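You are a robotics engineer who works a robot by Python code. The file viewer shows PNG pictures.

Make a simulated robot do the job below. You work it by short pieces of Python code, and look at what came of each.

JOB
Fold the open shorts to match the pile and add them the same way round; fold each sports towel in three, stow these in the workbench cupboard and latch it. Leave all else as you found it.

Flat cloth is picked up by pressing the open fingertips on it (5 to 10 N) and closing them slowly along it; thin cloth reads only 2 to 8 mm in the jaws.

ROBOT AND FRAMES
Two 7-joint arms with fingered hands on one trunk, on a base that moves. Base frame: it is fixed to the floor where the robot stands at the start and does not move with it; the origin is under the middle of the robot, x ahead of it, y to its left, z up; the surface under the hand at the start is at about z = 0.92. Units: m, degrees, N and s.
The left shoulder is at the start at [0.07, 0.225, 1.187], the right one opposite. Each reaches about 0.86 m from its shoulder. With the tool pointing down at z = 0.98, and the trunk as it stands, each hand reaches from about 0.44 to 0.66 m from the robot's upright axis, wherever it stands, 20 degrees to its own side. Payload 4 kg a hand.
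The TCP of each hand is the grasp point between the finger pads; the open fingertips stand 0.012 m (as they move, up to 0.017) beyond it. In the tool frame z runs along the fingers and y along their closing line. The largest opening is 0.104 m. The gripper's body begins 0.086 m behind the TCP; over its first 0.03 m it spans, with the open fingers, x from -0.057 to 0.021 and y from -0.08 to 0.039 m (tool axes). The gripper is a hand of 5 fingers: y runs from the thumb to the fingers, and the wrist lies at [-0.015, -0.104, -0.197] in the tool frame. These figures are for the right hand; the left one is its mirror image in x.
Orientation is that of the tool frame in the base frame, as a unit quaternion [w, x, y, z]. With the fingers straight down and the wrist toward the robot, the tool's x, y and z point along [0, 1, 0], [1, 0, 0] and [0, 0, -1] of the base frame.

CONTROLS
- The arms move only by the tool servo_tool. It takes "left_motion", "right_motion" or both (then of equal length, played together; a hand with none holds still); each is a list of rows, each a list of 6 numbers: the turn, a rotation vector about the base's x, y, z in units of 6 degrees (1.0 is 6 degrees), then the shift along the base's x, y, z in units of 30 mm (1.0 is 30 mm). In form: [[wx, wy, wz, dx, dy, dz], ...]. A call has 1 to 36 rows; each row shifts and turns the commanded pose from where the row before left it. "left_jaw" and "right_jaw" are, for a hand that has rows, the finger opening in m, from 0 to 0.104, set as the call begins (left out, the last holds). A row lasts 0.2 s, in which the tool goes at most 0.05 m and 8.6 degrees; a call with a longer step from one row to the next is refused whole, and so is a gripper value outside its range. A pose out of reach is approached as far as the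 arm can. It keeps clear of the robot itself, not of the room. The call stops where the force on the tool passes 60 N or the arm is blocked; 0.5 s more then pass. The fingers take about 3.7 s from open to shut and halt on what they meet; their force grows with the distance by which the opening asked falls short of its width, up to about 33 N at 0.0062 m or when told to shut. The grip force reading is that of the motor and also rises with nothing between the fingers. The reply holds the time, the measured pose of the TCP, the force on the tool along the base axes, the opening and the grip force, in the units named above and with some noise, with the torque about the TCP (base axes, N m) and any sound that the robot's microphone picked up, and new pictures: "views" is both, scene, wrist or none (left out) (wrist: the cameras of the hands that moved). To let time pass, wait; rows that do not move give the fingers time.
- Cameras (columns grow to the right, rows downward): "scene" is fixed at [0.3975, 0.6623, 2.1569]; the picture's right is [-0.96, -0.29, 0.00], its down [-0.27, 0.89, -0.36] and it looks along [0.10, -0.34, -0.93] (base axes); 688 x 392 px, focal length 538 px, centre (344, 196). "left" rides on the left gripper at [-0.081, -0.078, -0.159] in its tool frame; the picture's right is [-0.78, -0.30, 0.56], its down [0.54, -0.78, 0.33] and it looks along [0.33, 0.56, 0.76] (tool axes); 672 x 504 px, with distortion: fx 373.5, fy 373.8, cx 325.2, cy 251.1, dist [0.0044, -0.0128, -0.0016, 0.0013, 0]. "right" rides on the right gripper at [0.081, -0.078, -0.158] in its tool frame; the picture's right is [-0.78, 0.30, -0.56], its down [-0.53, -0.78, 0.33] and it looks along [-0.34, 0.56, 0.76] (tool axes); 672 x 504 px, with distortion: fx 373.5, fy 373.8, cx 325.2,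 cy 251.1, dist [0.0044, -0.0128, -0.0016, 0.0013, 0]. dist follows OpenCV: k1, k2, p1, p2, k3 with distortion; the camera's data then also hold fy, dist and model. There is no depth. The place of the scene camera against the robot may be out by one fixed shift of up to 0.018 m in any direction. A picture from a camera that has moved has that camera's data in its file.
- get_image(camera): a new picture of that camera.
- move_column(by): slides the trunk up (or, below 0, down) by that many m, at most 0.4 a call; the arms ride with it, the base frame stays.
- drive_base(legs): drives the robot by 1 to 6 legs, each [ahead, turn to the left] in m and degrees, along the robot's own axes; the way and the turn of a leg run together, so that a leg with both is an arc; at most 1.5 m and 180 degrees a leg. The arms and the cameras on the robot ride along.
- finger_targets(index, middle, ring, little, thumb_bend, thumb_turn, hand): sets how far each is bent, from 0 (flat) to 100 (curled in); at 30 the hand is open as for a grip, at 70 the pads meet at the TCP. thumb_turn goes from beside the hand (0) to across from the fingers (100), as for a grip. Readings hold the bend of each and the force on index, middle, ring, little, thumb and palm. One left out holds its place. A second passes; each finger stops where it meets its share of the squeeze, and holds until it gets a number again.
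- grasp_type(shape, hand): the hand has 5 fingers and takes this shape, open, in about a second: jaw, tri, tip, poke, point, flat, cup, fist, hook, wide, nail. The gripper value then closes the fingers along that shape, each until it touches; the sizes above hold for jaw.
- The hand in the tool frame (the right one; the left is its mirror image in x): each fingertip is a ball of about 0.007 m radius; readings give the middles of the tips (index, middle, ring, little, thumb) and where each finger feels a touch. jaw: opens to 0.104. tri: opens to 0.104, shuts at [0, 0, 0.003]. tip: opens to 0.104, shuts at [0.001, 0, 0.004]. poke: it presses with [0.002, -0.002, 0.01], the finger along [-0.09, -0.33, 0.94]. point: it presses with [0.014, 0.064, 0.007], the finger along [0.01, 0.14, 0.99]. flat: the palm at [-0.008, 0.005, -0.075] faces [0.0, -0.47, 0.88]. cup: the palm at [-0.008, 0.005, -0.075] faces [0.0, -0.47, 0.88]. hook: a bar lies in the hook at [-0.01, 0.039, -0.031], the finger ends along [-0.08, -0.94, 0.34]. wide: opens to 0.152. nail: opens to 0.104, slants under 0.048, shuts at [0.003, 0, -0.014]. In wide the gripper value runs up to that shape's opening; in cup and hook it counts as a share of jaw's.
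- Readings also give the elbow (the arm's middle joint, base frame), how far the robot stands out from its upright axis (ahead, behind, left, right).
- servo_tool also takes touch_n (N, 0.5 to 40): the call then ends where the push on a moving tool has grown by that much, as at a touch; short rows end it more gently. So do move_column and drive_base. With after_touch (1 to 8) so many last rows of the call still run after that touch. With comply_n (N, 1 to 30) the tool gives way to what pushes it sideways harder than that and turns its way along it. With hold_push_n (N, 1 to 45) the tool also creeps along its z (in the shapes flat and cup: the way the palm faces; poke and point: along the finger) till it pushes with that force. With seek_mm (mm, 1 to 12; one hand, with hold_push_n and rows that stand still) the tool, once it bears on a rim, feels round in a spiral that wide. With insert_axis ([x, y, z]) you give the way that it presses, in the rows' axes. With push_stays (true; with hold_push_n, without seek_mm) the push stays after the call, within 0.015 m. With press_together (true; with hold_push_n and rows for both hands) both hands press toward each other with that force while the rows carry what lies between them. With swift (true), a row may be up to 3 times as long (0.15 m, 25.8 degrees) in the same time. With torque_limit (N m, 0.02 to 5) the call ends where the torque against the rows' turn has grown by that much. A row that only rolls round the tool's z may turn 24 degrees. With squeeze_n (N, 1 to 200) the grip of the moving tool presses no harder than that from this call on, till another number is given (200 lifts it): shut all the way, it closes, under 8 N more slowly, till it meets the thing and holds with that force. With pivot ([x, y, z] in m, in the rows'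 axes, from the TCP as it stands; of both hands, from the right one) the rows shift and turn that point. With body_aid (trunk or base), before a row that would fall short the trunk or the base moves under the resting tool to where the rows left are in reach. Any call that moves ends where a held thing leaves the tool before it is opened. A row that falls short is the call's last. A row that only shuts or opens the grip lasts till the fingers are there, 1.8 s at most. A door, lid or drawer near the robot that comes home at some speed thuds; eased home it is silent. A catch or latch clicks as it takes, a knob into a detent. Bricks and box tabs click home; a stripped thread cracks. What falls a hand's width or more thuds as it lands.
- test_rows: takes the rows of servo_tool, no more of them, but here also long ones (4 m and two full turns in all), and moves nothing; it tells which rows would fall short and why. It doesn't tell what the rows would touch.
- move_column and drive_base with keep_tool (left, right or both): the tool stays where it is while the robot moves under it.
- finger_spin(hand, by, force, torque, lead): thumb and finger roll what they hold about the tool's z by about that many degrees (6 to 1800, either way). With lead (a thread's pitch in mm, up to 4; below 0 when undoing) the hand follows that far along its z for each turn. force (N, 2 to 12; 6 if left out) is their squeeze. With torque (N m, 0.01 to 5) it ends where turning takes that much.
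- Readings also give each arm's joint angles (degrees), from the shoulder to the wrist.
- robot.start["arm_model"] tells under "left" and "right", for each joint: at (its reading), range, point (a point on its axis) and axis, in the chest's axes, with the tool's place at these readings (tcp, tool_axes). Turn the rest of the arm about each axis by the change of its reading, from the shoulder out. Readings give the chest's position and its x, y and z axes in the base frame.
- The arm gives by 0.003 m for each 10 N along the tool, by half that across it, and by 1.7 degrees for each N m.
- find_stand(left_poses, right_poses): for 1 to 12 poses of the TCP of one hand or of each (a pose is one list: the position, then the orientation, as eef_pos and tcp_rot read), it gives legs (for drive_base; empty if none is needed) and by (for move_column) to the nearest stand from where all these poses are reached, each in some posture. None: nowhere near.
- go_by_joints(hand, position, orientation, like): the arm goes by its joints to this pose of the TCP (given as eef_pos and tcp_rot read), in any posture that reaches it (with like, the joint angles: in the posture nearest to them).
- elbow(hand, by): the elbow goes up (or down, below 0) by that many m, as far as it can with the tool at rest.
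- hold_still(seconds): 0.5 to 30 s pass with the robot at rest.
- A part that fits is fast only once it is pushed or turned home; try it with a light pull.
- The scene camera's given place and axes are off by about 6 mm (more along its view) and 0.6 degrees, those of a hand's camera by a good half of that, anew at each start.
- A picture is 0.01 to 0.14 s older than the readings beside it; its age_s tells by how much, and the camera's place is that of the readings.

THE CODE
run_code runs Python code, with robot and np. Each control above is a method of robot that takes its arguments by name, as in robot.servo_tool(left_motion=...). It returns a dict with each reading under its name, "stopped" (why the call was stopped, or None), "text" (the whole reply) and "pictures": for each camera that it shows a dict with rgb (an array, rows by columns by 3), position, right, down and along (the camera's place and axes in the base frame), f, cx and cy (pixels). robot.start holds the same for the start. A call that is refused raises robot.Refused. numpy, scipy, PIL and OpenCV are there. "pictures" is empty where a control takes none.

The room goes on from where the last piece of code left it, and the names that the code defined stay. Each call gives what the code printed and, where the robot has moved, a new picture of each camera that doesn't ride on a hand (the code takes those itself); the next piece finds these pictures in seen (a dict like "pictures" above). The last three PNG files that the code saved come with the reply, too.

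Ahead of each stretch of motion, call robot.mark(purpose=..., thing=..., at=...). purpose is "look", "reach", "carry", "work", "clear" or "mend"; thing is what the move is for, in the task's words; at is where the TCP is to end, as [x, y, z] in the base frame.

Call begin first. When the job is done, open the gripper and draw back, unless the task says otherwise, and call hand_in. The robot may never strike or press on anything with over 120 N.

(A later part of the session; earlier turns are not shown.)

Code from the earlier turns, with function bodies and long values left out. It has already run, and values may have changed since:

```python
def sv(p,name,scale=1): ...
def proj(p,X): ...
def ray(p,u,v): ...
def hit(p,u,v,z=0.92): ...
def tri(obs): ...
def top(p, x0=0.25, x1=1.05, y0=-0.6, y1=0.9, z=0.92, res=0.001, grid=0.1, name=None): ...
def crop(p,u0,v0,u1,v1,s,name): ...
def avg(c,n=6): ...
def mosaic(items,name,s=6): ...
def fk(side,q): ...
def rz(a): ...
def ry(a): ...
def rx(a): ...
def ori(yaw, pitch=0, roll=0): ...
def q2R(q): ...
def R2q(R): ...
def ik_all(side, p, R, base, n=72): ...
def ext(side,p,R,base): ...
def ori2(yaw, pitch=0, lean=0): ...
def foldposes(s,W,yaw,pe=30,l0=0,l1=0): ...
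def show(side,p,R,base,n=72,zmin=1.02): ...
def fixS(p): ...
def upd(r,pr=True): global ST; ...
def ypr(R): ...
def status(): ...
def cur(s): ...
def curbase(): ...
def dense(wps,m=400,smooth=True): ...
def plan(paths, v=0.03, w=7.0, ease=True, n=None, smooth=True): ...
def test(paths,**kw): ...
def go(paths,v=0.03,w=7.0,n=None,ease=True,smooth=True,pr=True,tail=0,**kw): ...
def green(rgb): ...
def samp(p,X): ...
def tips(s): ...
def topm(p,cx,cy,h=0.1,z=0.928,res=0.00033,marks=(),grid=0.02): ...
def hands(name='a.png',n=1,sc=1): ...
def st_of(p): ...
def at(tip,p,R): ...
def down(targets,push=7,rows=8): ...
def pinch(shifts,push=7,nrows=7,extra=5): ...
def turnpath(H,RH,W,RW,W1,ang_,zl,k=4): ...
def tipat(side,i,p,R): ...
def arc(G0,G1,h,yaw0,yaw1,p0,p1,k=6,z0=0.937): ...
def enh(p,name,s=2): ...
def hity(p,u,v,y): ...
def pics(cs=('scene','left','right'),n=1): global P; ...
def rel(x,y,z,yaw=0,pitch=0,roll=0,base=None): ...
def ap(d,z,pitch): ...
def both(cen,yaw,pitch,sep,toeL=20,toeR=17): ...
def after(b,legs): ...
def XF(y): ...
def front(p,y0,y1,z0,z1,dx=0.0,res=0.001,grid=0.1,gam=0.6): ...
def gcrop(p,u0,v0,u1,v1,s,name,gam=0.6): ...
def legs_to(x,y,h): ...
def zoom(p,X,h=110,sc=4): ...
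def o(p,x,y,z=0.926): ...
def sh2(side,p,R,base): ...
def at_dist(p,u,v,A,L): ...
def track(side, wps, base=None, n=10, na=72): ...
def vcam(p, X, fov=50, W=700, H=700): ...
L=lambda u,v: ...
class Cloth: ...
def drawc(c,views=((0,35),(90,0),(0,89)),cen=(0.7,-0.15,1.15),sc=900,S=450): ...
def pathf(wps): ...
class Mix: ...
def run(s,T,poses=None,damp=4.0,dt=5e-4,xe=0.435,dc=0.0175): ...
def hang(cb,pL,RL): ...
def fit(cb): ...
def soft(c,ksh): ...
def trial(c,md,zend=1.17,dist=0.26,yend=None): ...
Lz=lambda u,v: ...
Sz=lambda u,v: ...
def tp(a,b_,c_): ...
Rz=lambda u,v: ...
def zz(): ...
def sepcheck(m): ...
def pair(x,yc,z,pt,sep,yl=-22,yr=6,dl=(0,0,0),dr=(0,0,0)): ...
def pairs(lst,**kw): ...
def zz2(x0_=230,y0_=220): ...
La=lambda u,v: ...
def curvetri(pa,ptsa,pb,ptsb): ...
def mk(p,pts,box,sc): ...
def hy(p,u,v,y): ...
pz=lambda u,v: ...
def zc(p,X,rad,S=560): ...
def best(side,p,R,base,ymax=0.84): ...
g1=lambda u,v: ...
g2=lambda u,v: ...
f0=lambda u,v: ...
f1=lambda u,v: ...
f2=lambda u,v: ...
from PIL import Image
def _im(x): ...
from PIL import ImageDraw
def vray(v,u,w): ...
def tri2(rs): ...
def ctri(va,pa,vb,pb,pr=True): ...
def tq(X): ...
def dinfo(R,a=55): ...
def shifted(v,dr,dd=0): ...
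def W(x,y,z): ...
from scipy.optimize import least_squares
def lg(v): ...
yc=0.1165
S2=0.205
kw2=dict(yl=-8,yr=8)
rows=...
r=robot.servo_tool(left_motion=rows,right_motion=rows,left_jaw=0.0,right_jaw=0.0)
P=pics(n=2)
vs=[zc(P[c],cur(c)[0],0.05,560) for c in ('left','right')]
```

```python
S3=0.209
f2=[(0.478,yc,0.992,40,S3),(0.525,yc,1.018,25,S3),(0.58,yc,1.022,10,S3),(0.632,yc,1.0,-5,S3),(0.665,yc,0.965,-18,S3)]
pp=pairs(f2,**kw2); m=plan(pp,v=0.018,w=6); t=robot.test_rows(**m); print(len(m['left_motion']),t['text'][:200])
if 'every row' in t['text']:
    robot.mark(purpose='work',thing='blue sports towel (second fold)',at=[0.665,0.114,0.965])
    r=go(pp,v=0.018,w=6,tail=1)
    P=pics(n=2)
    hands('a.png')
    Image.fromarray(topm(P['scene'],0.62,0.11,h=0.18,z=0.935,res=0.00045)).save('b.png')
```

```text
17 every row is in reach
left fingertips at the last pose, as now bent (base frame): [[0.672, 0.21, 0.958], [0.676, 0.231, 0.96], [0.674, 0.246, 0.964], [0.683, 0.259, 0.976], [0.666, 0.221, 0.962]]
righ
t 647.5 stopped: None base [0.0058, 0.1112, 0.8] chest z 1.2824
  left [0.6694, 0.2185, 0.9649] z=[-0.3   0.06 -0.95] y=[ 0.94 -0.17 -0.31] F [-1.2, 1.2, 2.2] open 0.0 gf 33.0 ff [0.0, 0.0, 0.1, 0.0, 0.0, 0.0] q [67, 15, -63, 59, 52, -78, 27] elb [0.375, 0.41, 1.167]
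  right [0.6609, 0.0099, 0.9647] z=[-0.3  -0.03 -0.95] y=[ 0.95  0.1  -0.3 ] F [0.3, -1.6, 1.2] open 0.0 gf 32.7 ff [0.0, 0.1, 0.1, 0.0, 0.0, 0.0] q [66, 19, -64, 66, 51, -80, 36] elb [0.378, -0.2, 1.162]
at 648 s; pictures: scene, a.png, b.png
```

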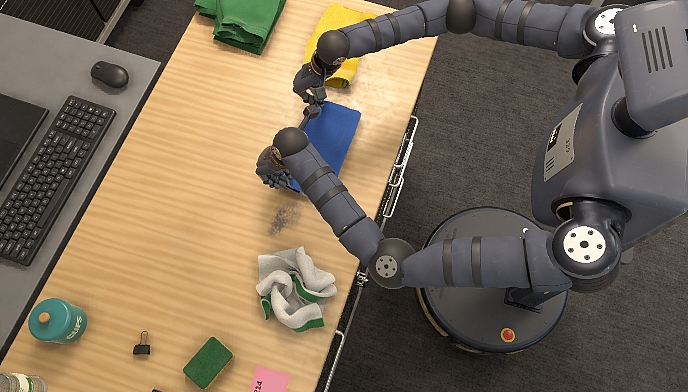

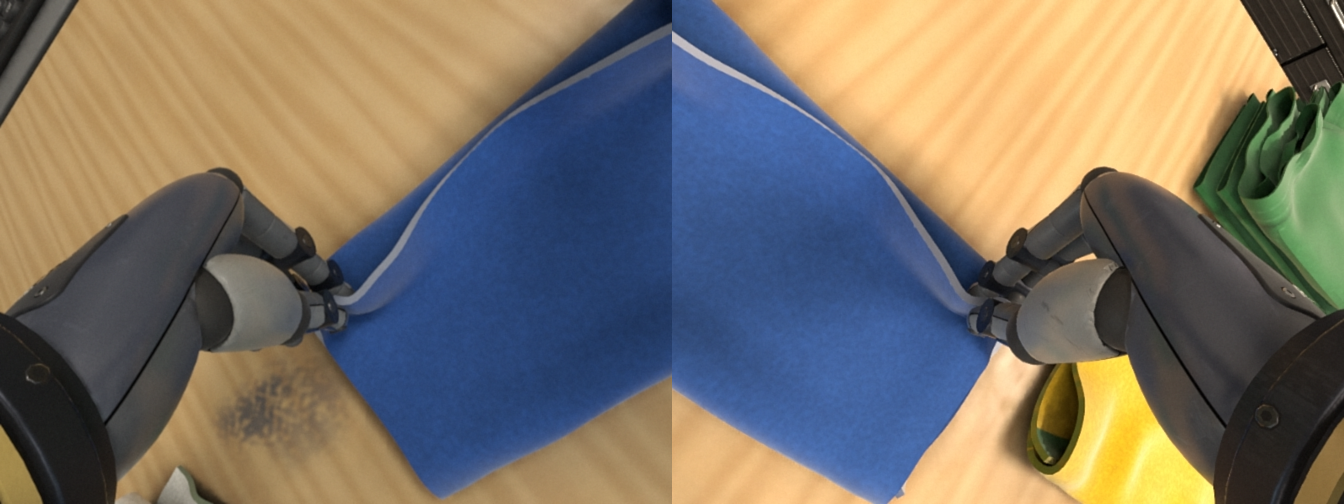

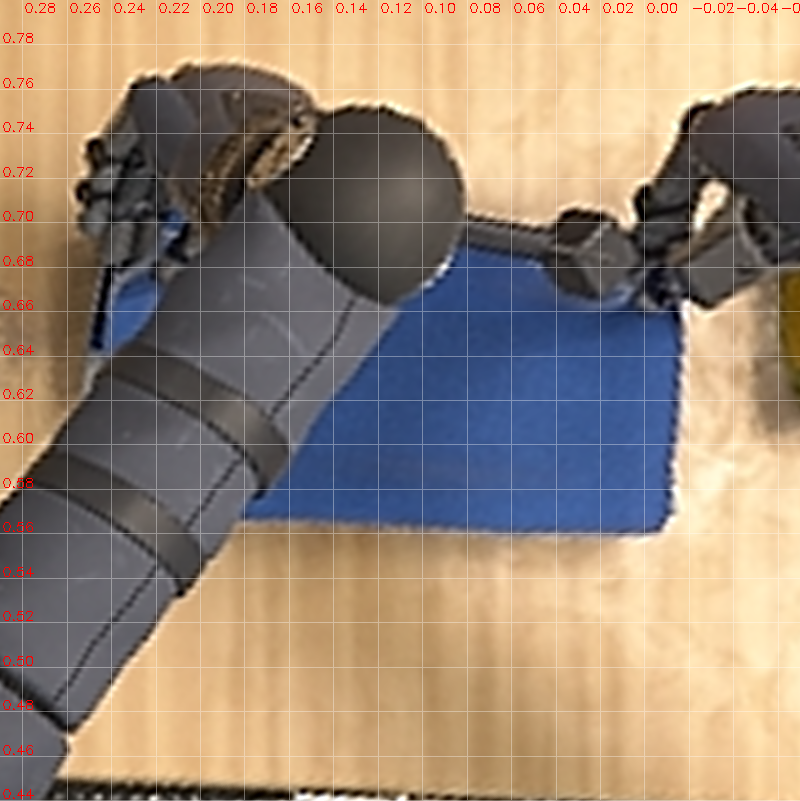

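```python
robot.mark(purpose='clear',thing='blue sports towel',at=[0.675,0.114,1.03])
m=plan(pairs([(0.672,yc,0.972,-18,S3),(0.68,yc,0.995,-14,0.215),(0.675,yc,1.035,-5,0.225)],**kw2),n=7)
z3=[[0.0]*6]*3
r=robot.servo_tool(left_motion=z3+[list(x) for x in m['left_motion']],right_motion=z3+[list(x) for x in m['right_motion']],left_jaw=0.035,right_jaw=0.035); upd(r)
P=pics(n=2)
hands('a.png')
Image.fromarray(topm(P['scene'],0.6,0.46,h=0.16,z=0.935,res=0.00035)).save('b.png')
```

```text
t 651.3 stopped: None base [0.0058, 0.1112, 0.8] chest z 1.2825
  left [0.6799, 0.225, 1.0352] z=[-0.09  0.01 -1.  ] y=[ 0.98 -0.18 -0.09] F [-0.4, -0.1, -0.1] open 0.0366 gf 0.1 ff [0.0, 0.1, 0.0, 0.0, 0.0, 0.1] q [69, 23, -62, 76, 49, -76, 34] elb [0.366, 0.454, 1.181]
  right [0.6707, 0.0009, 1.0357] z=[-0.09 -0.01 -1.  ] y=[ 0.99  0.1  -0.09] F [-0.2, 1.5, 1.2] open 0.0356 gf 0.0 ff [0.0, 0.0, 0.0, 0.1, 0.1, 0.0] q [69, 26, -63, 80, 46, -79, 43] elb [0.371, -0.238, 1.18]
at 651 s; pictures: scene, a.png, b.png
```

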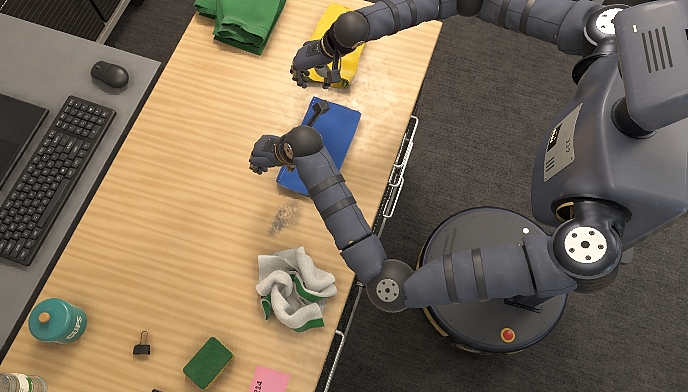

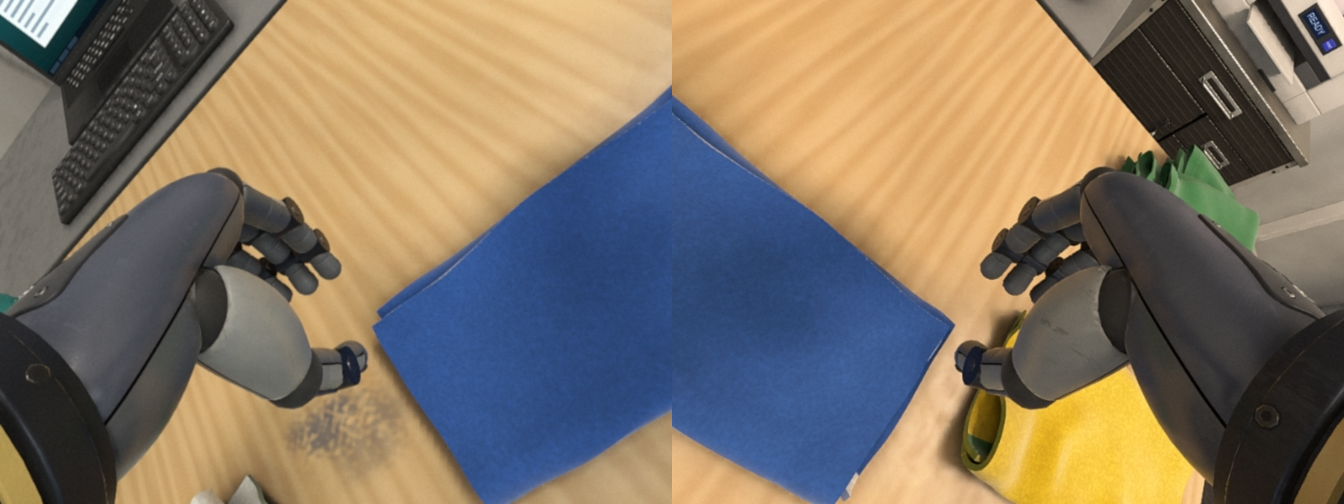

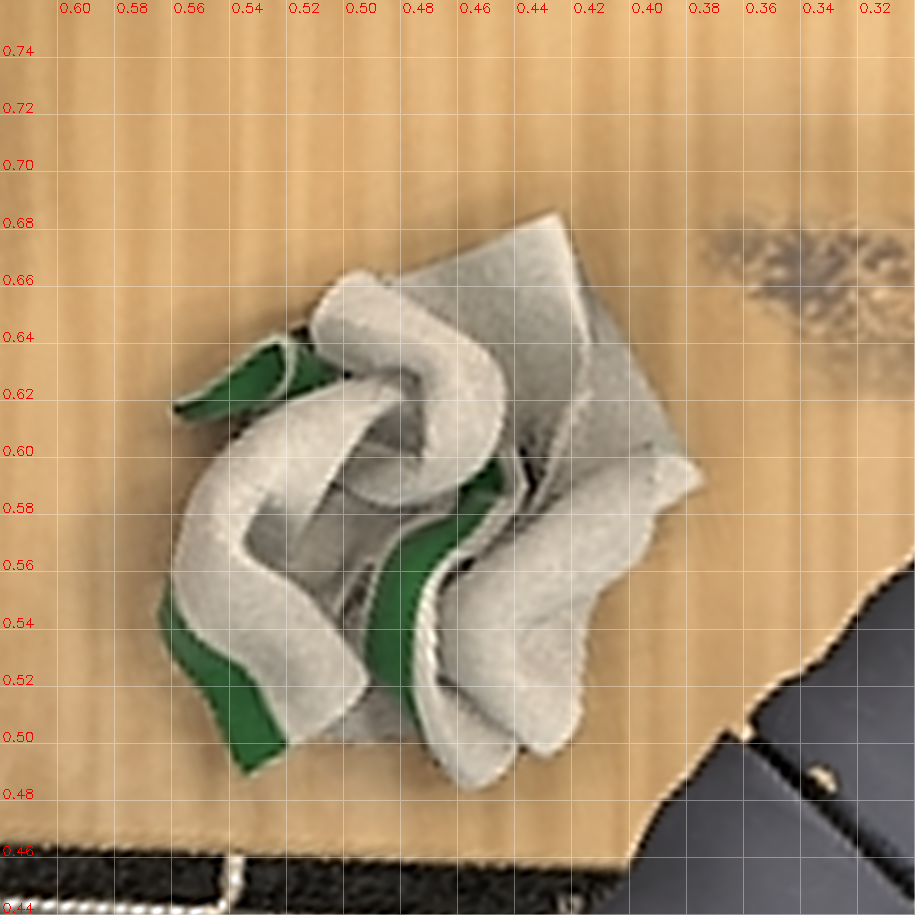

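```python
def bb(side,p,R,base):
    try:
        x=best(side,np.array(p),R,base)
        return 'none' if x is None else 'm%2.0f elb(%.2f,%.2f,%.2f) q6 %4.0f'%(x[0],*x[2],x[1][5])
    except Exception as e: return 'none'
for base in [(0.0,0.33,0,1.282),(0.05,0.33,0,1.282),(0.0,0.33,10,1.282),(0.05,0.33,15,1.282),(0.0,0.37,0,1.282),(0.0,0.37,10,1.282)]:
    print(base)
    print('  R',[(y_,p_,sh2('right',np.array([0.505,0.53,0.95]),ori(y_,p_),base)) for y_ in (-20,-5,10) for p_ in (25,45)])
    for y_ in (-60,-90,-120):
        print('  L',y_,[(p_,bb('left',[0.625,0.545,0.945],ori(y_,p_),base)) for p_ in (10,35)])
```

```text
(0.0, 0.33, 0, 1.282)
  R [(-20, 25, 'none e0.57'), (-20, 45, 'none e0.60'), (-5, 25, 'm 6 e0.53'), (-5, 45, 'm 5 e0.55'), (10, 25, 'm14 e0.50'), (10, 45, 'm15 e0.51')]
  L -60 [(10, 'm61 elb(0.28,0.78,1.16) q6  -50'), (35, 'm56 elb(0.23,0.73,1.05) q6  -59')]
  L -90 [(10, 'm39 elb(0.34,0.72,1.18) q6  -76'), (35, 'none')]
  L -120 [(10, 'none'), (35, 'none')]
(0.05, 0.33, 0, 1.282)
  R [(-20, 25, 'none e0.55'), (-20, 45, 'none e0.58'), (-5, 25, 'm 6 e0.51'), (-5, 45, 'm 6 e0.53'), (10, 25, 'm14 e0.48'), (10, 45, 'm15 e0.49')]
  L -60 [(10, 'm57 elb(0.28,0.80,1.13) q6  -53'), (35, 'm57 elb(0.23,0.75,1.03) q6  -58')]
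  L -90 [(10, 'm44 elb(0.34,0.77,1.16) q6  -71'), (35, 'm31 elb(0.34,0.74,1.12) q6  -83')]
  L -120 [(10, 'm23 elb(0.41,0.69,1.21) q6  -92'), (35, 'none')]
(0.0, 0.33, 10, 1.282)
  R [(-20, 25, 'm 6 e0.55'), (-20, 45, 'm 4 e0.57'), (-5, 25, 'm15 e0.50'), (-5, 45, 'm15 e0.52'), (10, 25, 'm25 e0.47'), (10, 45, 'm25 e0.48')]
  L -60 [(10, 'm52 elb(0.27,0.75,1.16) q6  -51'), (35, 'm48 elb(0.23,0.73,1.08) q6  -56')]
  L -90 [(10, 'none'), (35, 'none')]
  L -120 [(10, 'none'), (35, 'none')]
(0.05, 0.33, 15, 1.282)
  R [(-20, 25, 'm 6 e0.51'), (-20, 45, 'm 6 e0.54'), (-5, 25, 'm12 e0.47'), (-5, 45, 'm12 e0.50'), (10, 25, 'm20 e0.43'), (10, 45, 'm21 e0.45')]
  L -60 [(10, 'm54 elb(0.28,0.78,1.17) q6  -47'), (35, 'm48 elb(0.23,0.74,1.06) q6  -56')]
  L -90 [(10, 'm39 elb(0.34,0.71,1.18) q6  -76'), (35, 'none')]
  L -120 [(10, 'none'), (35, 'none')]
(0.0, 0.37, 0, 1.282)
  R [(-20, 25, 'm 5 e0.54'), (-20, 45, 'm 2 e0.57'), (-5, 25, 'm13 e0.50'), (-5, 45, 'm13 e0.52'), (10, 25, 'm21 e0.47'), (10, 45, 'm22 e0.48')]
  L -60 [(10, 'm65 elb(0.29,0.80,1.15) q6  -49'), (35, 'm57 elb(0.23,0.77,1.05) q6  -52')]
  L -90 [(10, 'm42 elb(0.34,0.75,1.17) q6  -73'), (35, 'm22 elb(0.34,0.70,1.13) q6  -92')]
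  L -120 [(10, 'none'), (35, 'none')]
(0.0, 0.37, 10, 1.282)
  R [(-20, 25, 'm 9 e0.51'), (-20, 45, 'm10 e0.54'), (-5, 25, 'm19 e0.47'), (-5, 45, 'm20 e0.49'), (10, 25, 'm28 e0.44'), (10, 45, 'm31 e0.46')]
  L -60 [(10, 'm50 elb(0.29,0.78,1.17) q6  -46'), (35, 'm46 elb(0.23,0.76,1.07) q6  -53')]
  L -90 [(10, 'm20 elb(0.33,0.64,1.16) q6  -93'), (35, 'none')]
  L -120 [(10, 'none'), (35, 'none')]
at 651 s; pictures: none, as the robot has not moved
```

```python
b=curbase(); bt=(0.012,0.37,1.5,b[3])
def xfer(p,R,bf,bto):
    # pose wanted in the world at base bf -> pose to take now at base bto
    a=np.radians(bto[2]-bf[2]); M=np.array([[np.cos(a),-np.sin(a),0],[np.sin(a),np.cos(a),0],[0,0,1]])
    return (M@(np.array(p)-[bf[0],bf[1],0])+[bto[0],bto[1],0], M@R)
Lw=xfer((0.61,0.615,1.05),ori(-72,15),bt,b); Rw_=xfer((0.44,0.46,1.05),ori(8,25),bt,b)
pp={'left':[Lw],'right':[((0.56,0.09,1.06),ori(8,12)),Rw_]}
m=plan(pp,v=0.035,w=7.5); t=robot.test_rows(**m); print(len(m['left_motion']),t['text'][:300])
def lg(v): return [[0.0,v[0]],[v[1],0],[0.07,v[2]]]
sol=least_squares(lambda v:(np.array(after(b,lg(v)))[:3]-bt[:3])*[1,1,0.01],[-80,-0.3,80]).x
legs=[[float(round(a,3)),float(round(t_,1))] for a,t_ in lg(sol)]; print(legs,after(b,legs))
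print(hit(P['scene'],590,18,0.0),hit(P['scene'],622,32,0.0))
track('left',pp['left'],b,n=3); track('right',pp['right'],b,n=4)
```

```text
12 every row is in reach
left fingertips at the last pose, as now bent (base frame): [[0.608, 0.324, 1.053], [0.624, 0.329, 1.053], [0.64, 0.335, 1.057], [0.653, 0.34, 1.069], [0.599, 0.373, 1.04]]
right fingertips at the last pose, as now bent (base frame): [[0.458, 0.205, 1.056], [0.459, 0.188, 1.056
[[0.0, -82.7], [-0.303, 0.0], [0.07, 83.4]] (np.float64(0.011975996392799164), np.float64(0.3698796025404504), 1.5, 1.2825)
[-0.24622946 -1.36976028  0.        ] [-0.40632607 -1.33081003  0.        ]
   (array([0.66, 0.27, 1.04]), 48, [61, 34, -53, 84, 62, -67, 7], array([0.32, 0.51, 1.16]))
   (array([0.63, 0.31, 1.05]), 47, [54, 39, -41, 83, 80, -68, -26], array([0.29, 0.54, 1.14]))
   (array([0.61, 0.35, 1.05]), 35, [51, 40, -31, 75, 96, -80, -58], array([0.28, 0.55, 1.13]))
   (array([0.62, 0.04, 1.05]), 31, [64, 27, -62, 99, 36, -84, 54], array([ 0.36, -0.24,  1.16]))
   (array([0.56, 0.09, 1.06]), 25, [58, 24, -64, 114, 22, -90, 62], array([ 0.35, -0.23,  1.13]))
   (array([0.5 , 0.14, 1.06]), 16, [61, 18, -77, 122, 11, -99, 76], array([ 0.36, -0.19,  1.13]))
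   (array([0.43, 0.2 , 1.05]), 4, [56, 6, -86, 123, -5, -111, 81], array([ 0.35, -0.13,  1.1 ]))
at 651 s; pictures: scene
```

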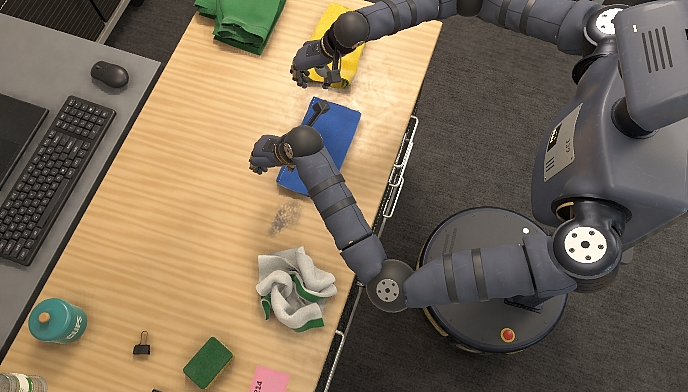

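```python
Rw_=xfer((0.48,0.45,1.05),ori(20,22),bt,b)
robot.mark(purpose='reach',thing='corners of the white sports towel',at=[0.61,0.615,1.05])
r=go({'left':[Lw],'right':[Rw_]},v=0.03,w=7.5,left_jaw=0.04,right_jaw=0.045)
r=robot.drive_base(legs=legs); upd(r)
P=pics(n=3)
hands('a.png')
vs=[zc(P[c],np.array([0.615,0.545,0.935]),0.06,560) for c in ('scene','left','right')]
Image.fromarray(np.hstack([_im(i) for i in vs])).save('b.png')
```

```text
t 654.0 stopped: None base [0.0058, 0.1112, 0.8] chest z 1.2823
  left [0.6058, 0.3488, 1.0504] z=[ 0.08 -0.25 -0.97] y=[ 0.29 -0.92  0.26] F [1.6, 0.5, 0.0] open 0.0396 gf 0.0 ff [0.0, 0.0, 0.0, 0.0, 0.0, 0.0] q [55, 46, -43, 76, 105, -73, -59] elb [0.276, 0.565, 1.156]
  right [0.474, 0.1856, 1.0503] z=[ 0.35  0.13 -0.93] y=[0.88 0.31 0.37] F [0.2, 0.5, 1.1] open 0.0439 gf 0.0 ff [0.0, 0.1, 0.0, 0.0, 0.0, 0.1] q [57, 16, -79, 123, 6, -91, 72] elb [0.357, -0.184, 1.112]
t 663.5 stopped: None base [0.0156, 0.3686, 0.0] chest z 1.2823
  left [0.6186, 0.6037, 1.0505] z=[ 0.08 -0.25 -0.96] y=[ 0.28 -0.92  0.26] F [0.6, 1.6, 0.0] open 0.0396 gf 0.2 ff [0.0, 0.0, 0.1, 0.0, 0.0, 0.0] q [56, 46, -44, 76, 106, -72, -59] elb [0.291, 0.826, 1.16]
  right [0.4851, 0.4416, 1.0505] z=[ 0.35  0.13 -0.93] y=[0.88 0.29 0.37] F [-1.3, -0.1, 2.2] open 0.0439 gf 0.0 ff [0.0, 0.0, 0.0, 0.0, 0.0, 0.1] q [57, 16, -79, 123, 6, -91, 71] elb [0.363, 0.074, 1.112]
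at 663 s; pictures: scene, a.png, b.png
```

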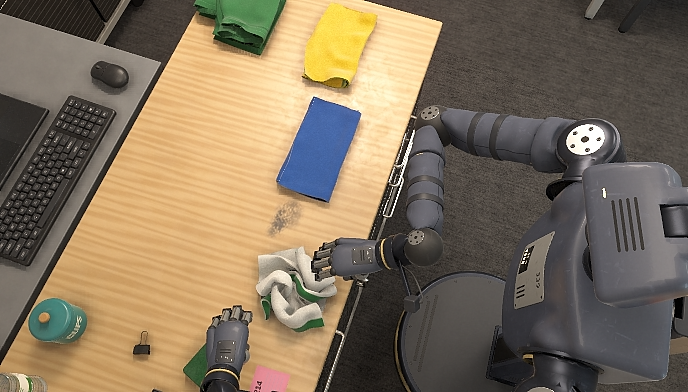

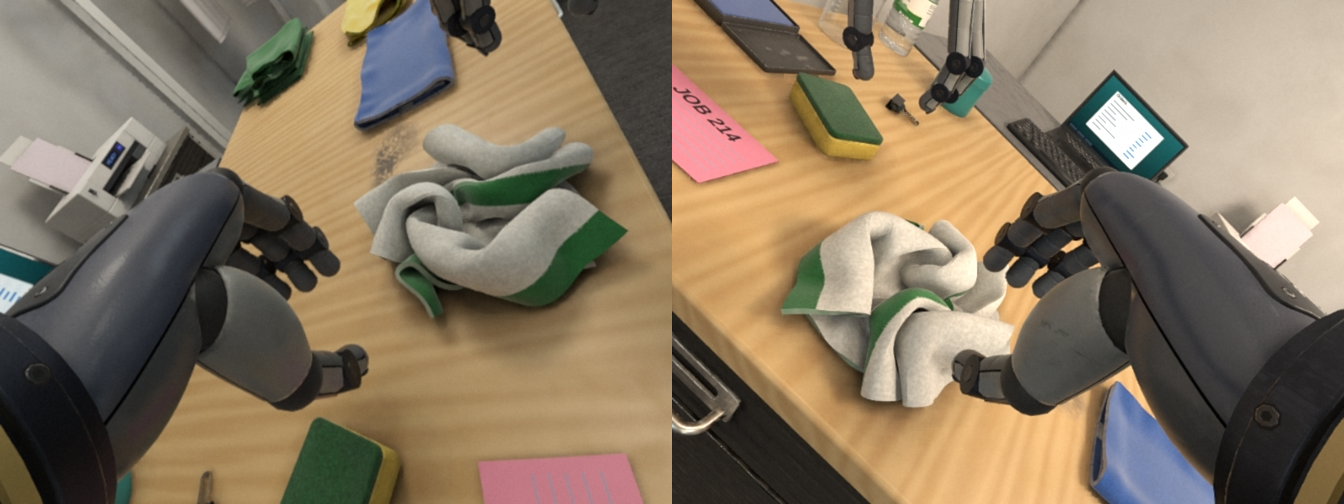

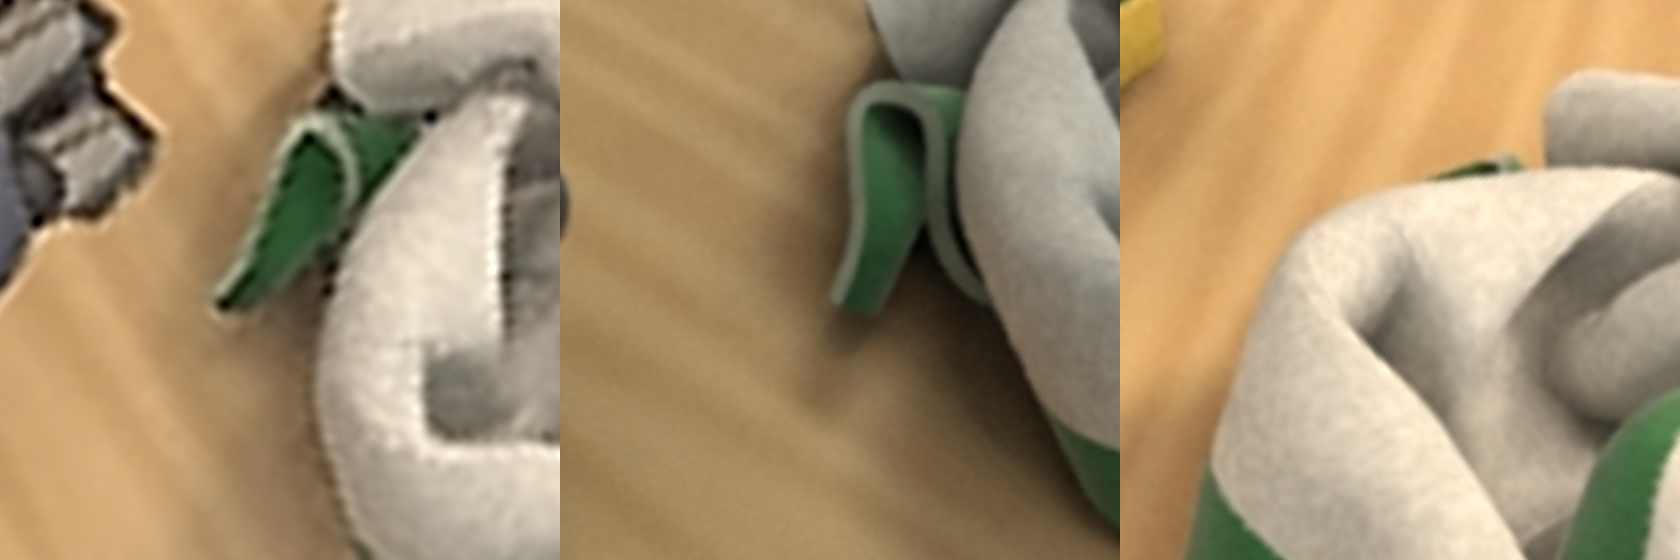

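```python
P=pics(n=4)
X=np.array([0.625,0.54,0.935])
v0=zc(P['scene'],X,0.04,700); v1=zc(P['left'],X,0.04,700)
def gam(a,g=0.75): return (255*(np.asarray(a)/255.)**g).astype(np.uint8)
Image.fromarray(np.hstack([gam(v0['rgb']),gam(v1['rgb'])])).save('a.png')
XA=np.array([0.505,0.525,0.94])
u0=zc(P['scene'],XA,0.06,560); u1=zc(P['left'],XA,0.06,560); u2=zc(P['right'],XA,0.06,560)
Image.fromarray(np.hstack([u0['rgb'],u1['rgb'],u2['rgb']])).save('b.png')
print(P['left']['position'],P['right']['position'])
```

```text
[0.5057 0.6935 1.1832] [0.3348 0.4767 1.1684]
at 663 s; pictures: a.png, b.png
```

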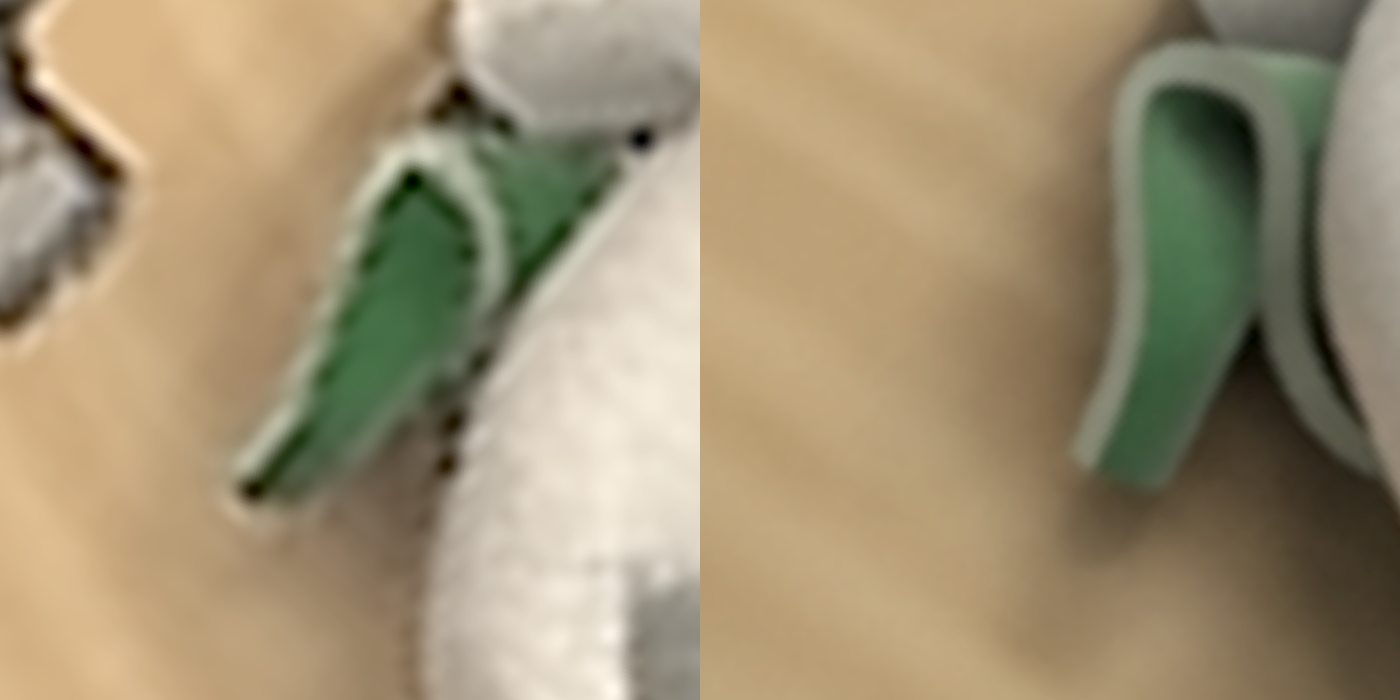

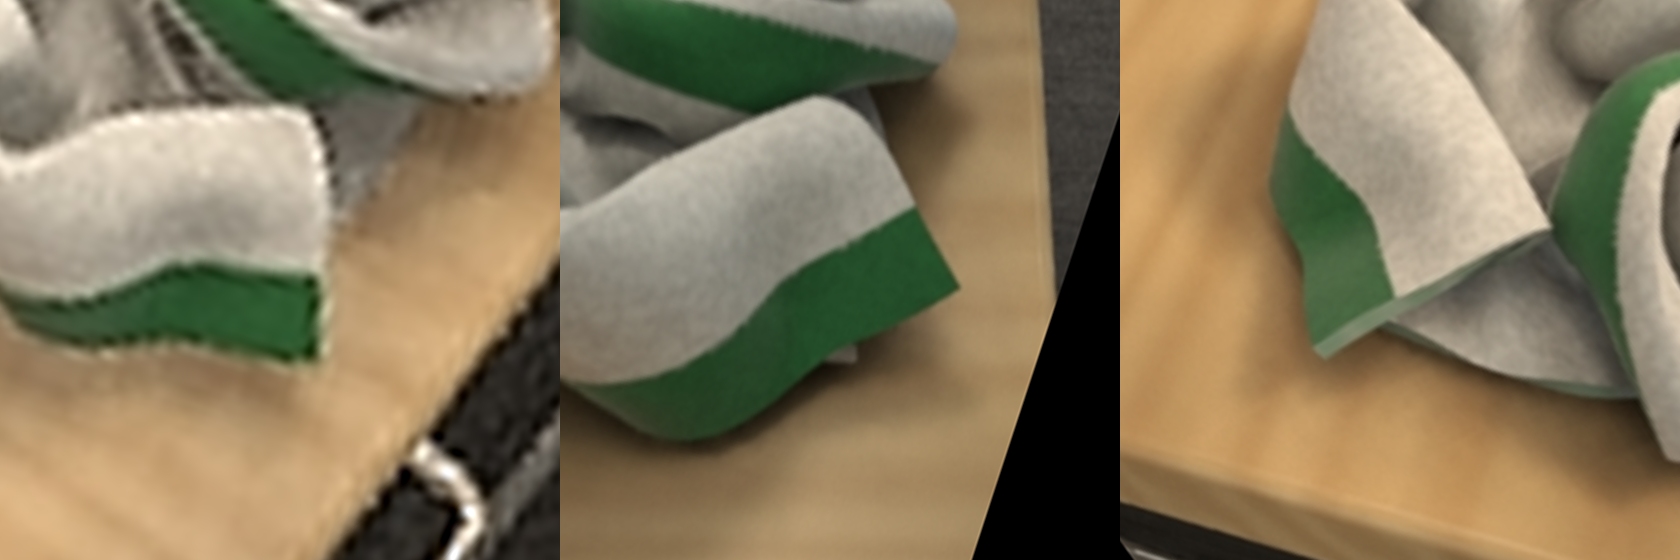

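```python
w1=shifted(v1,-0.002,-0.003)
for nm,a_,b_ in [('kink',(235,485),(385,455)),('tip',(300,502),(460,485)),('U top',(425,145),(490,62)),('bottom',(450,365),(555,310))]:
    print(nm,tri2([vray(v0,*a_),vray(v1,*b_)]),tri2([vray(v0,*a_),vray(w1,*b_)])[0])
print('top edge'); ctri(v0,[(260,450),(295,395),(325,310),(360,220),(390,165)],v1,[(385,455),(408,400),(425,330),(428,220),(428,120),(445,75),(490,62)])
print('inner side'); ctri(v0,[(470,185),(495,240),(490,300)],v1,[(490,62),(550,90),(580,150),(582,250),(590,350),(620,420),(675,465)])
print('bottom edge'); ctri(v0,[(330,480),(380,430),(430,385)],v1,[(460,485),(490,420),(520,360),(555,310)])
for uv in [(460,485),(490,420),(555,310),(675,470)]:
    o_,d_=vray(v1,*uv); print(uv,(o_+d_*(0.923-o_[2])/d_[2]).round(4))
print('A')
for nm,a_,b_,c_ in [('corner',(318,362),(399,288),(198,352)),('stripe/long',(320,280),(355,207),(274,298)),('fold',(312,118),(275,100),(428,230))]:
    print(nm,tri2([vray(u0,*a_),vray(u1,*b_),vray(u2,*c_)]))
ctri(u1,[(350,315),(290,342),(240,380),(190,418),(130,440)],u2,[(195,348),(185,300),(182,255),(160,220),(150,180),(158,140)])
```

```text
kink (array([0.61180351, 0.55847627, 0.94760527]), [0.004721757375382806, 0.004721757375382836]) [0.61167488 0.55734003 0.94182955]
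tip (array([0.60686669, 0.55246006, 0.94036496]), [0.005391654411726025, 0.005391654411726106]) [0.60659619 0.55136221 0.93478715]
U top (array([0.6286076 , 0.52131816, 0.96673142]), [0.006817438719392887, 0.006817438719392905]) [0.62833355 0.52015713 0.96208404]
bottom (array([0.61035824, 0.5304949 , 0.94653629]), [0.005494307237752816, 0.005494307237752951]) [0.60995388 0.52939791 0.94160027]
top edge
(260, 450) [428. 120.] [0.6046 0.5603 1.0053] 0.0033
(295, 395) [428. 120.] [0.6097 0.553  0.9957] 0.0032
(325, 310) [428. 120.] [0.6177 0.5434 0.9825] 0.0042
(360, 220) [428. 120.] [0.6264 0.5327 0.9679] 0.0051
(390, 165) [428. 120.] [0.6319 0.5253 0.958 ] 0.0052
inner side
(470, 185) [490.  62.] [0.625  0.5209 0.9676] 0.0035
(495, 240) [490.  62.] [0.6198 0.5236 0.9722] 0.0007
(490, 300) [504.  69.] [0.6137 0.5289 0.9792] 0.0
bottom edge
(330, 480) [460. 485.] [0.6093 0.5477 0.9326] 0.0047
(380, 430) [460. 485.] [0.6147 0.5383 0.9171] 0.004
(430, 385) [460. 485.] [0.6198 0.5292 0.9021] 0.0031
(460, 485) [0.6086 0.5404 0.923 ]
(490, 420) [0.6114 0.5307 0.923 ]
(555, 310) [0.6149 0.5125 0.923 ]
(675, 470) [0.5902 0.5234 0.923 ]
A
corner (array([0.48256815, 0.53434254, 0.94611156]), [0.005303310637364667, 0.0032634751272222506, 0.0035494249884072816])
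stripe/long (array([0.49177031, 0.52114654, 0.95671907]), [0.004956073652119394, 0.0031957163177926996, 0.0031834975609211203])
fold (array([0.51085335, 0.49519289, 0.96256884]), [0.0064550422726391, 0.005017014304416019, 0.0019616682125297483])
(350, 315) [184. 281.] [0.491  0.5414 0.9513] 0.0
(290, 342) [158. 212.] [0.5032 0.5508 0.9561] 0.0
(240, 380) [153. 193.] [0.5129 0.5557 0.9499] 0.0
(190, 418) [151. 177.] [0.5229 0.5603 0.9431] 0.0
(130, 440) [157. 147.] [0.535  0.5633 0.9397] 0.0
at 663 s; pictures: none, as the robot has not moved
```

```python
def camfix(p,side):
    # small fixed mount error of the hand cameras, found from my own finger tips
    p=dict(p); R=cur(side)[1]
    return p
# finger tips against each hand camera
for c in ('left','right'):
    T=np.array(tips(c)); v=zc(P[c],cur(c)[0],0.05,600)
    im=Image.fromarray(v['rgb']); d=ImageDraw.Draw(im)
    for i in (0,1,2,4):
        u=proj(v,T[i]); d.ellipse([u[0]-3,u[1]-3,u[0]+3,u[1]+3],fill=(255,0,0))
    globals()['im_'+c]=np.asarray(im)
Image.fromarray(np.hstack([im_left,im_right])).save('a.png')
XA,res=tri2([vray(u1,399,288),vray(u2,200,347)]); print('A',XA,res,np.round(proj(u0,XA)))
X2,res=tri2([vray(u1,355,207),vray(u2,272,293)]); print('A2',X2,res,np.round(proj(u0,X2)))
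# pink note corner and sponge as tie points
vn=[zc(P[c],np.array([0.57,0.67,0.921]),0.08,500) for c in ('scene','left','right')]
Image.fromarray(np.hstack([v['rgb'] for v in vn])).save('b.png')
```

```text
A [0.47964685 0.53348326 0.94784446] [0.001147849455892216, 0.0011478494558922478] [355. 374.]
A2 [0.48871881 0.52101593 0.95884043] [0.001269188123286889, 0.0012691881232868353] [354. 295.]
at 663 s; pictures: a.png, b.png
```

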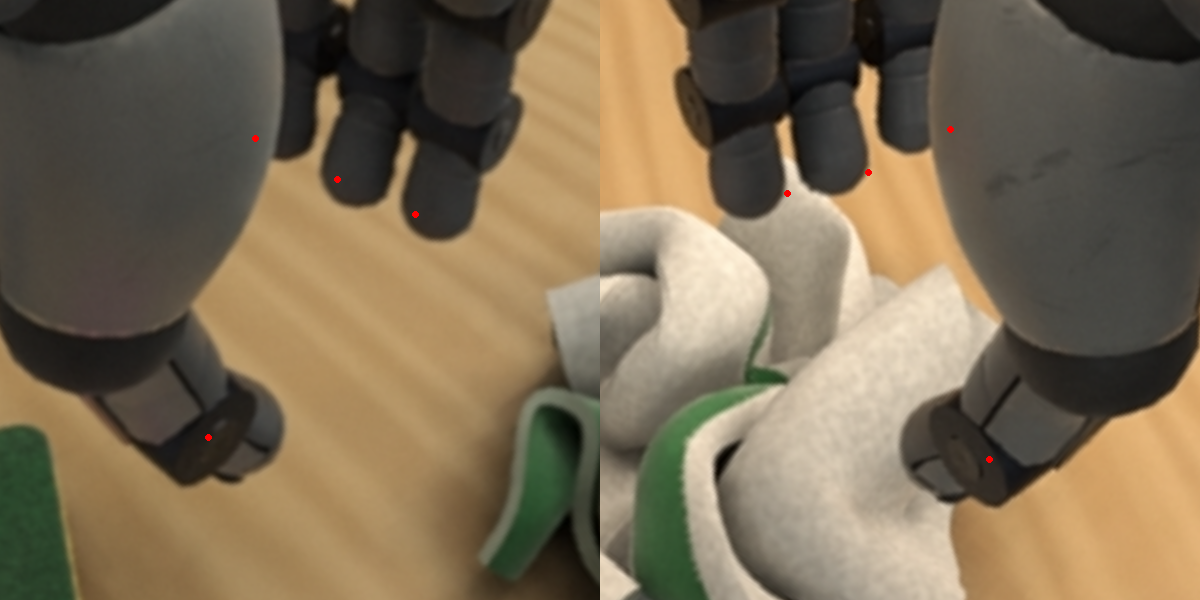

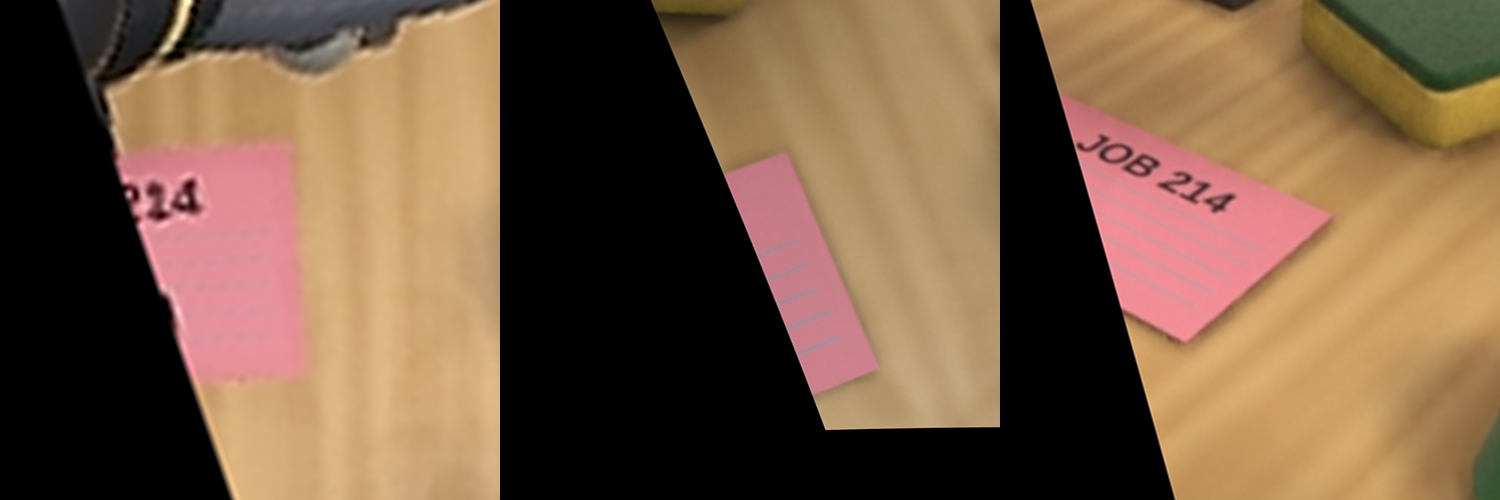

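```python
def vhit(v,u,w,z=0.921):
    o_,d_=vray(v,u,w); return o_+d_*(z-o_[2])/d_[2]
for a_,b_,c_ in [((291,141),(286,151),(333,216)),((305,374),(379,369),(187,343))]:
    print(vhit(vn[0],*a_).round(4),vhit(vn[1],*b_).round(4),vhit(vn[2],*c_).round(4), tri2([vray(vn[1],*b_),vray(vn[2],*c_)]))
```

```text
[0.6048 0.6553 0.921 ] [0.5976 0.6472 0.921 ] [0.6013 0.6601 0.921 ] (array([0.59155059, 0.65081689, 0.93250438]), [0.002398466565528677, 0.0023984665655288682])
[0.5294 0.6542 0.921 ] [0.5207 0.6456 0.921 ] [0.5249 0.6568 0.921 ] (array([0.51872163, 0.64859407, 0.93114065]), [0.0017447780588706718, 0.001744778058870498])
at 663 s; pictures: none, as the robot has not moved
```

```python
CO={}
for c,(dr,dd) in {'left':(0.0043,-0.0016),'right':(-0.0069,-0.0018)}.items():
    v=zc(P[c],cur(c)[0],0.05,600); R=cur(c)[1]
    CO[c]=R.T@(-(dr*np.array(v['right'])+dd*np.array(v['down'])))
print(CO)
SO=np.zeros(3)
def fix(Pp):
    Q={}
    for c in Pp:
        q=dict(Pp[c]); q['position']=np.array(q['position'])+(cur(c)[1]@CO[c] if c in CO else SO); Q[c]=q
    return Q
def vsh(v,c):
    w=dict(v); w['position']=np.array(v['position'])+(cur(c)[1]@CO[c] if c in CO else SO); return w
for a_,b_,c_ in [((291,141),(286,151),(333,216)),((305,374),(379,369),(187,343))]:
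    l_,r_=vsh(vn[1],'left'),vsh(vn[2],'right')
    print(vhit(vn[0],*a_).round(4),vhit(l_,*b_).round(4),vhit(r_,*c_).round(4), tri2([vray(l_,*b_),vray(r_,*c_)]))
XA,res=tri2([vray(vsh(u1,'left'),399,288),vray(vsh(u2,'right'),200,347)]); print('A',XA,res,vhit(u0,318,362,XA[2]))
X2,res=tri2([vray(vsh(u1,'left'),355,207),vray(vsh(u2,'right'),272,293)]); print('A2',X2,res,vhit(u0,320,280,X2[2]))
```

```text
{'left': array([ 0.00291704, -0.00353114,  0.00026819]), 'right': array([-0.00530001, -0.00475201, -0.00042231])}
[0.6048 0.6553 0.921 ] [0.5991 0.6515 0.921 ] [0.5971 0.6526 0.921 ] (array([0.59813991, 0.65217326, 0.92109265]), [0.0010324110029068352, 0.001032411002906788])
[0.5294 0.6542 0.921 ] [0.5224 0.6499 0.921 ] [0.5212 0.6493 0.921 ] (array([0.52225248, 0.64990002, 0.92000851]), [0.000305272465188274, 0.00030527246518819595])
A [0.48149094 0.53006518 0.93746483] [0.0002804362703699622, 0.0002804362703699769] [0.48836402 0.53458229 0.93746483]
A2 [0.49087528 0.51705428 0.94891615] [0.00012539203894414936, 0.00012539203894420528] [0.49724678 0.5212399  0.94891615]
at 663 s; pictures: none, as the robot has not moved
```

```python
SO=np.array([-0.0068,-0.004,0])
w0,w1=vsh(v0,'scene'),vsh(v1,'left')
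for nm,a_,b_ in [('kink',(235,485),(385,455)),('tip',(300,502),(460,485)),('U top',(425,145),(490,62)),('bottom',(450,365),(555,310))]:
    print(nm,tri2([vray(w0,*a_),vray(w1,*b_)]))
print('top edge'); ctri(w0,[(260,450),(295,395),(325,310),(360,220),(390,165)],w1,[(385,455),(408,400),(425,330),(428,220),(428,120),(445,75),(490,62)])
print('inner side'); ctri(w0,[(470,185),(495,240),(490,300)],w1,[(490,62),(550,90),(580,150),(582,250),(590,350),(620,420),(675,465)])
for uv in [(460,485),(490,420),(555,310),(675,470)]: print(uv,vhit(w1,*uv,0.923).round(4))
print('roll outer silhouette'); 
for uv in [(430,600),(450,440),(520,310),(600,210)]: print(uv,vhit(w0,*uv,0.95).round(4))
print('A')
x0,x1,x2=vsh(u0,'scene'),vsh(u1,'left'),vsh(u2,'right')
for nm,a_,b_,c_ in [('corner',(318,362),(399,288),(198,349)),('stripe/long',(320,280),(355,207),(272,293)),('fold',(312,118),(275,100),(428,230))]:
    print(nm,tri2([vray(x0,*a_),vray(x1,*b_),vray(x2,*c_)]))
ctri(x1,[(350,315),(290,342),(240,380),(190,418),(130,440)],x2,[(195,348),(185,300),(182,255),(160,220),(150,180),(158,140)])
print('lower layer tip',vhit(x1,296,362,0.924),vhit(x2,265,325,0.924),vhit(x2,400,385,0.924),vhit(x2,515,395,0.924))
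print('bench edge',vhit(x2,0,455),vhit(x2,400,530),vhit(x1,490,250),vhit(x1,478,20))
```

```text
kink (array([0.61153695, 0.55616421, 0.93925545]), [0.0008557471023021021, 0.0008557471023019183])
tip (array([0.60682857, 0.54966176, 0.93072654]), [8.685057567755857e-05, 8.685057567764002e-05])
U top (array([0.62823396, 0.51881081, 0.95983097]), [0.001270498648398445, 0.0012704986483982109])
bottom (array([0.61027032, 0.52740481, 0.93744906]), [7.301987999201346e-05, 7.301987999192152e-05])
top edge
(260, 450) [490.  62.] [0.6002 0.5584 1.0095] 0.0002
(295, 395) [490.  62.] [0.605  0.5511 1.0005] 0.0002
(325, 310) [468.  68.] [0.6139 0.5418 0.9864] 0.0
(360, 220) [428. 167.] [0.6274 0.5291 0.9515] 0.0
(390, 165) [443.  82.] [0.6295 0.5239 0.9597] 0.0
inner side
(470, 185) [524.  78.] [0.623  0.5173 0.959 ] 0.0
(495, 240) [567. 124.] [0.6166 0.5178 0.9561] 0.0
(490, 300) [581. 191.] [0.6119 0.5213 0.9512] 0.0
(460, 485) [0.61   0.5451 0.923 ]
(490, 420) [0.6127 0.5355 0.923 ]
(555, 310) [0.6163 0.5173 0.923 ]
(675, 470) [0.5916 0.5282 0.923 ]
roll outer silhouette
(430, 600) [0.5862 0.5449 0.95  ]
(450, 440) [0.6007 0.5334 0.95  ]
(520, 310) [0.6094 0.5189 0.95  ]
(600, 210) [0.6146 0.5051 0.95  ]
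A
corner (array([0.48139621, 0.53034136, 0.93728871]), [0.00028473679253759155, 0.00017829576769071544, 0.00015004961332449175])
stripe/long (array([0.49070353, 0.51713033, 0.94899936]), [0.0002873916091270441, 0.00011806468580909388, 0.0002608493761242125])
fold (array([0.50993323, 0.49029354, 0.95457746]), [0.0013803519949063992, 0.0023987470768030367, 0.0013092448051759361])
(350, 315) [186. 306.] [0.492  0.5364 0.9362] 0.0
(290, 342) [182. 262.] [0.5048 0.5416 0.9338] 0.0
(240, 380) [162. 223.] [0.5153 0.5501 0.9325] 0.0
(190, 418) [155. 201.] [0.5259 0.5558 0.9266] 0.0
(130, 440) [154. 162.] [0.5383 0.5606 0.9259] 0.0
lower layer tip [0.50338307 0.54056765 0.924     ] [0.50014586 0.52136377 0.924     ] [0.49279789 0.4889968  0.924     ] [0.49701917 0.46477815 0.924     ]
bench edge [0.45477748 0.56605489 0.921     ] [0.46068319 0.48152964 0.921     ] [0.45770677 0.50837293 0.921     ] [0.45405999 0.4332468  0.921     ]
at 663 s; pictures: none, as the robot has not moved
```

```python
RL=ori(8,-15); RR=ori(-2,46)
pL=np.array([0.617,0.543,0.9375]); pR=np.array([0.511,0.525,0.954])
Lw1=[((0.617,0.60,1.0),ori(-30,0)),((0.613,0.585,0.945),RL)]
Rw1=[((0.475,0.50,0.995),ori(8,38)),((0.476,0.524,0.955),RR)]
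Lw2=[(pL,RL)]; Rw2=[(pR,RR)]
m=plan({'left':Lw1+Lw2,'right':Rw1+Rw2},v=0.02,w=7.5); t=robot.test_rows(**m); print(len(m['left_motion']),t['text'][:800])
b=curbase(); track('left',Lw1+Lw2,b,n=5); track('right',Rw1+Rw2,b,n=5)
```

```text
16 every row is in reach
left fingertips at the last pose, as now bent (base frame): [[0.643, 0.541, 0.926], [0.641, 0.558, 0.926], [0.639, 0.574, 0.929], [0.642, 0.589, 0.941], [0.59, 0.539, 0.942]]
right fingertips at the last pose, as now bent (base frame): [[0.535, 0.53, 0.972], [0.534, 0.513, 0.972], [0.531, 0.496, 0.975], [0.523, 0.483, 0.985], [0.492, 0.526, 0.93]]
   (array([0.62, 0.6 , 1.02]), 54, [53, 51, -49, 90, 83, -60, -21], array([0.27, 0.84, 1.16]))
   (array([0.62, 0.6 , 0.99]), 47, [50, 45, -49, 95, 56, -68, 15], array([0.28, 0.82, 1.14]))
   (array([0.61, 0.59, 0.95]), 35, [50, 38, -51, 90, 44, -80, 39], array([0.3 , 0.78, 1.12]))
   (array([0.61, 0.57, 0.94]), 30, [51, 34, -52, 87, 41, -85, 47], array([0.31, 0.76, 1.12]))
   (array([0.62, 0.54, 0.94]), 29, [52, 30, -53, 85, 39, -86, 49], array([0.33, 0.74, 1.11]))
   (array([0.48, 0.48, 1.02]), 21, [50, 7, -87, 114, -17, -94, 77], array([0.34, 0.12, 1.07]))
   (array([0.48, 0.51, 0.99]), 21, [40, 0, -89, 103, -36, -94, 80], array([0.3 , 0.16, 1.03]))
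   (array([0.48, 0.52, 0.96]), 17, [34, -6, -89, 91, -47, -94, 85], array([0.27, 0.2 , 1.01]))
   (array([0.48, 0.52, 0.95]), 15, [33, -8, -89, 86, -50, -94, 86], array([0.26, 0.21, 1.01]))
   (array([0.51, 0.53, 0.95]), 15, [36, -8, -87, 83, -48, -91, 88], array([0.28, 0.21, 1.02]))
at 663 s; pictures: scene
```

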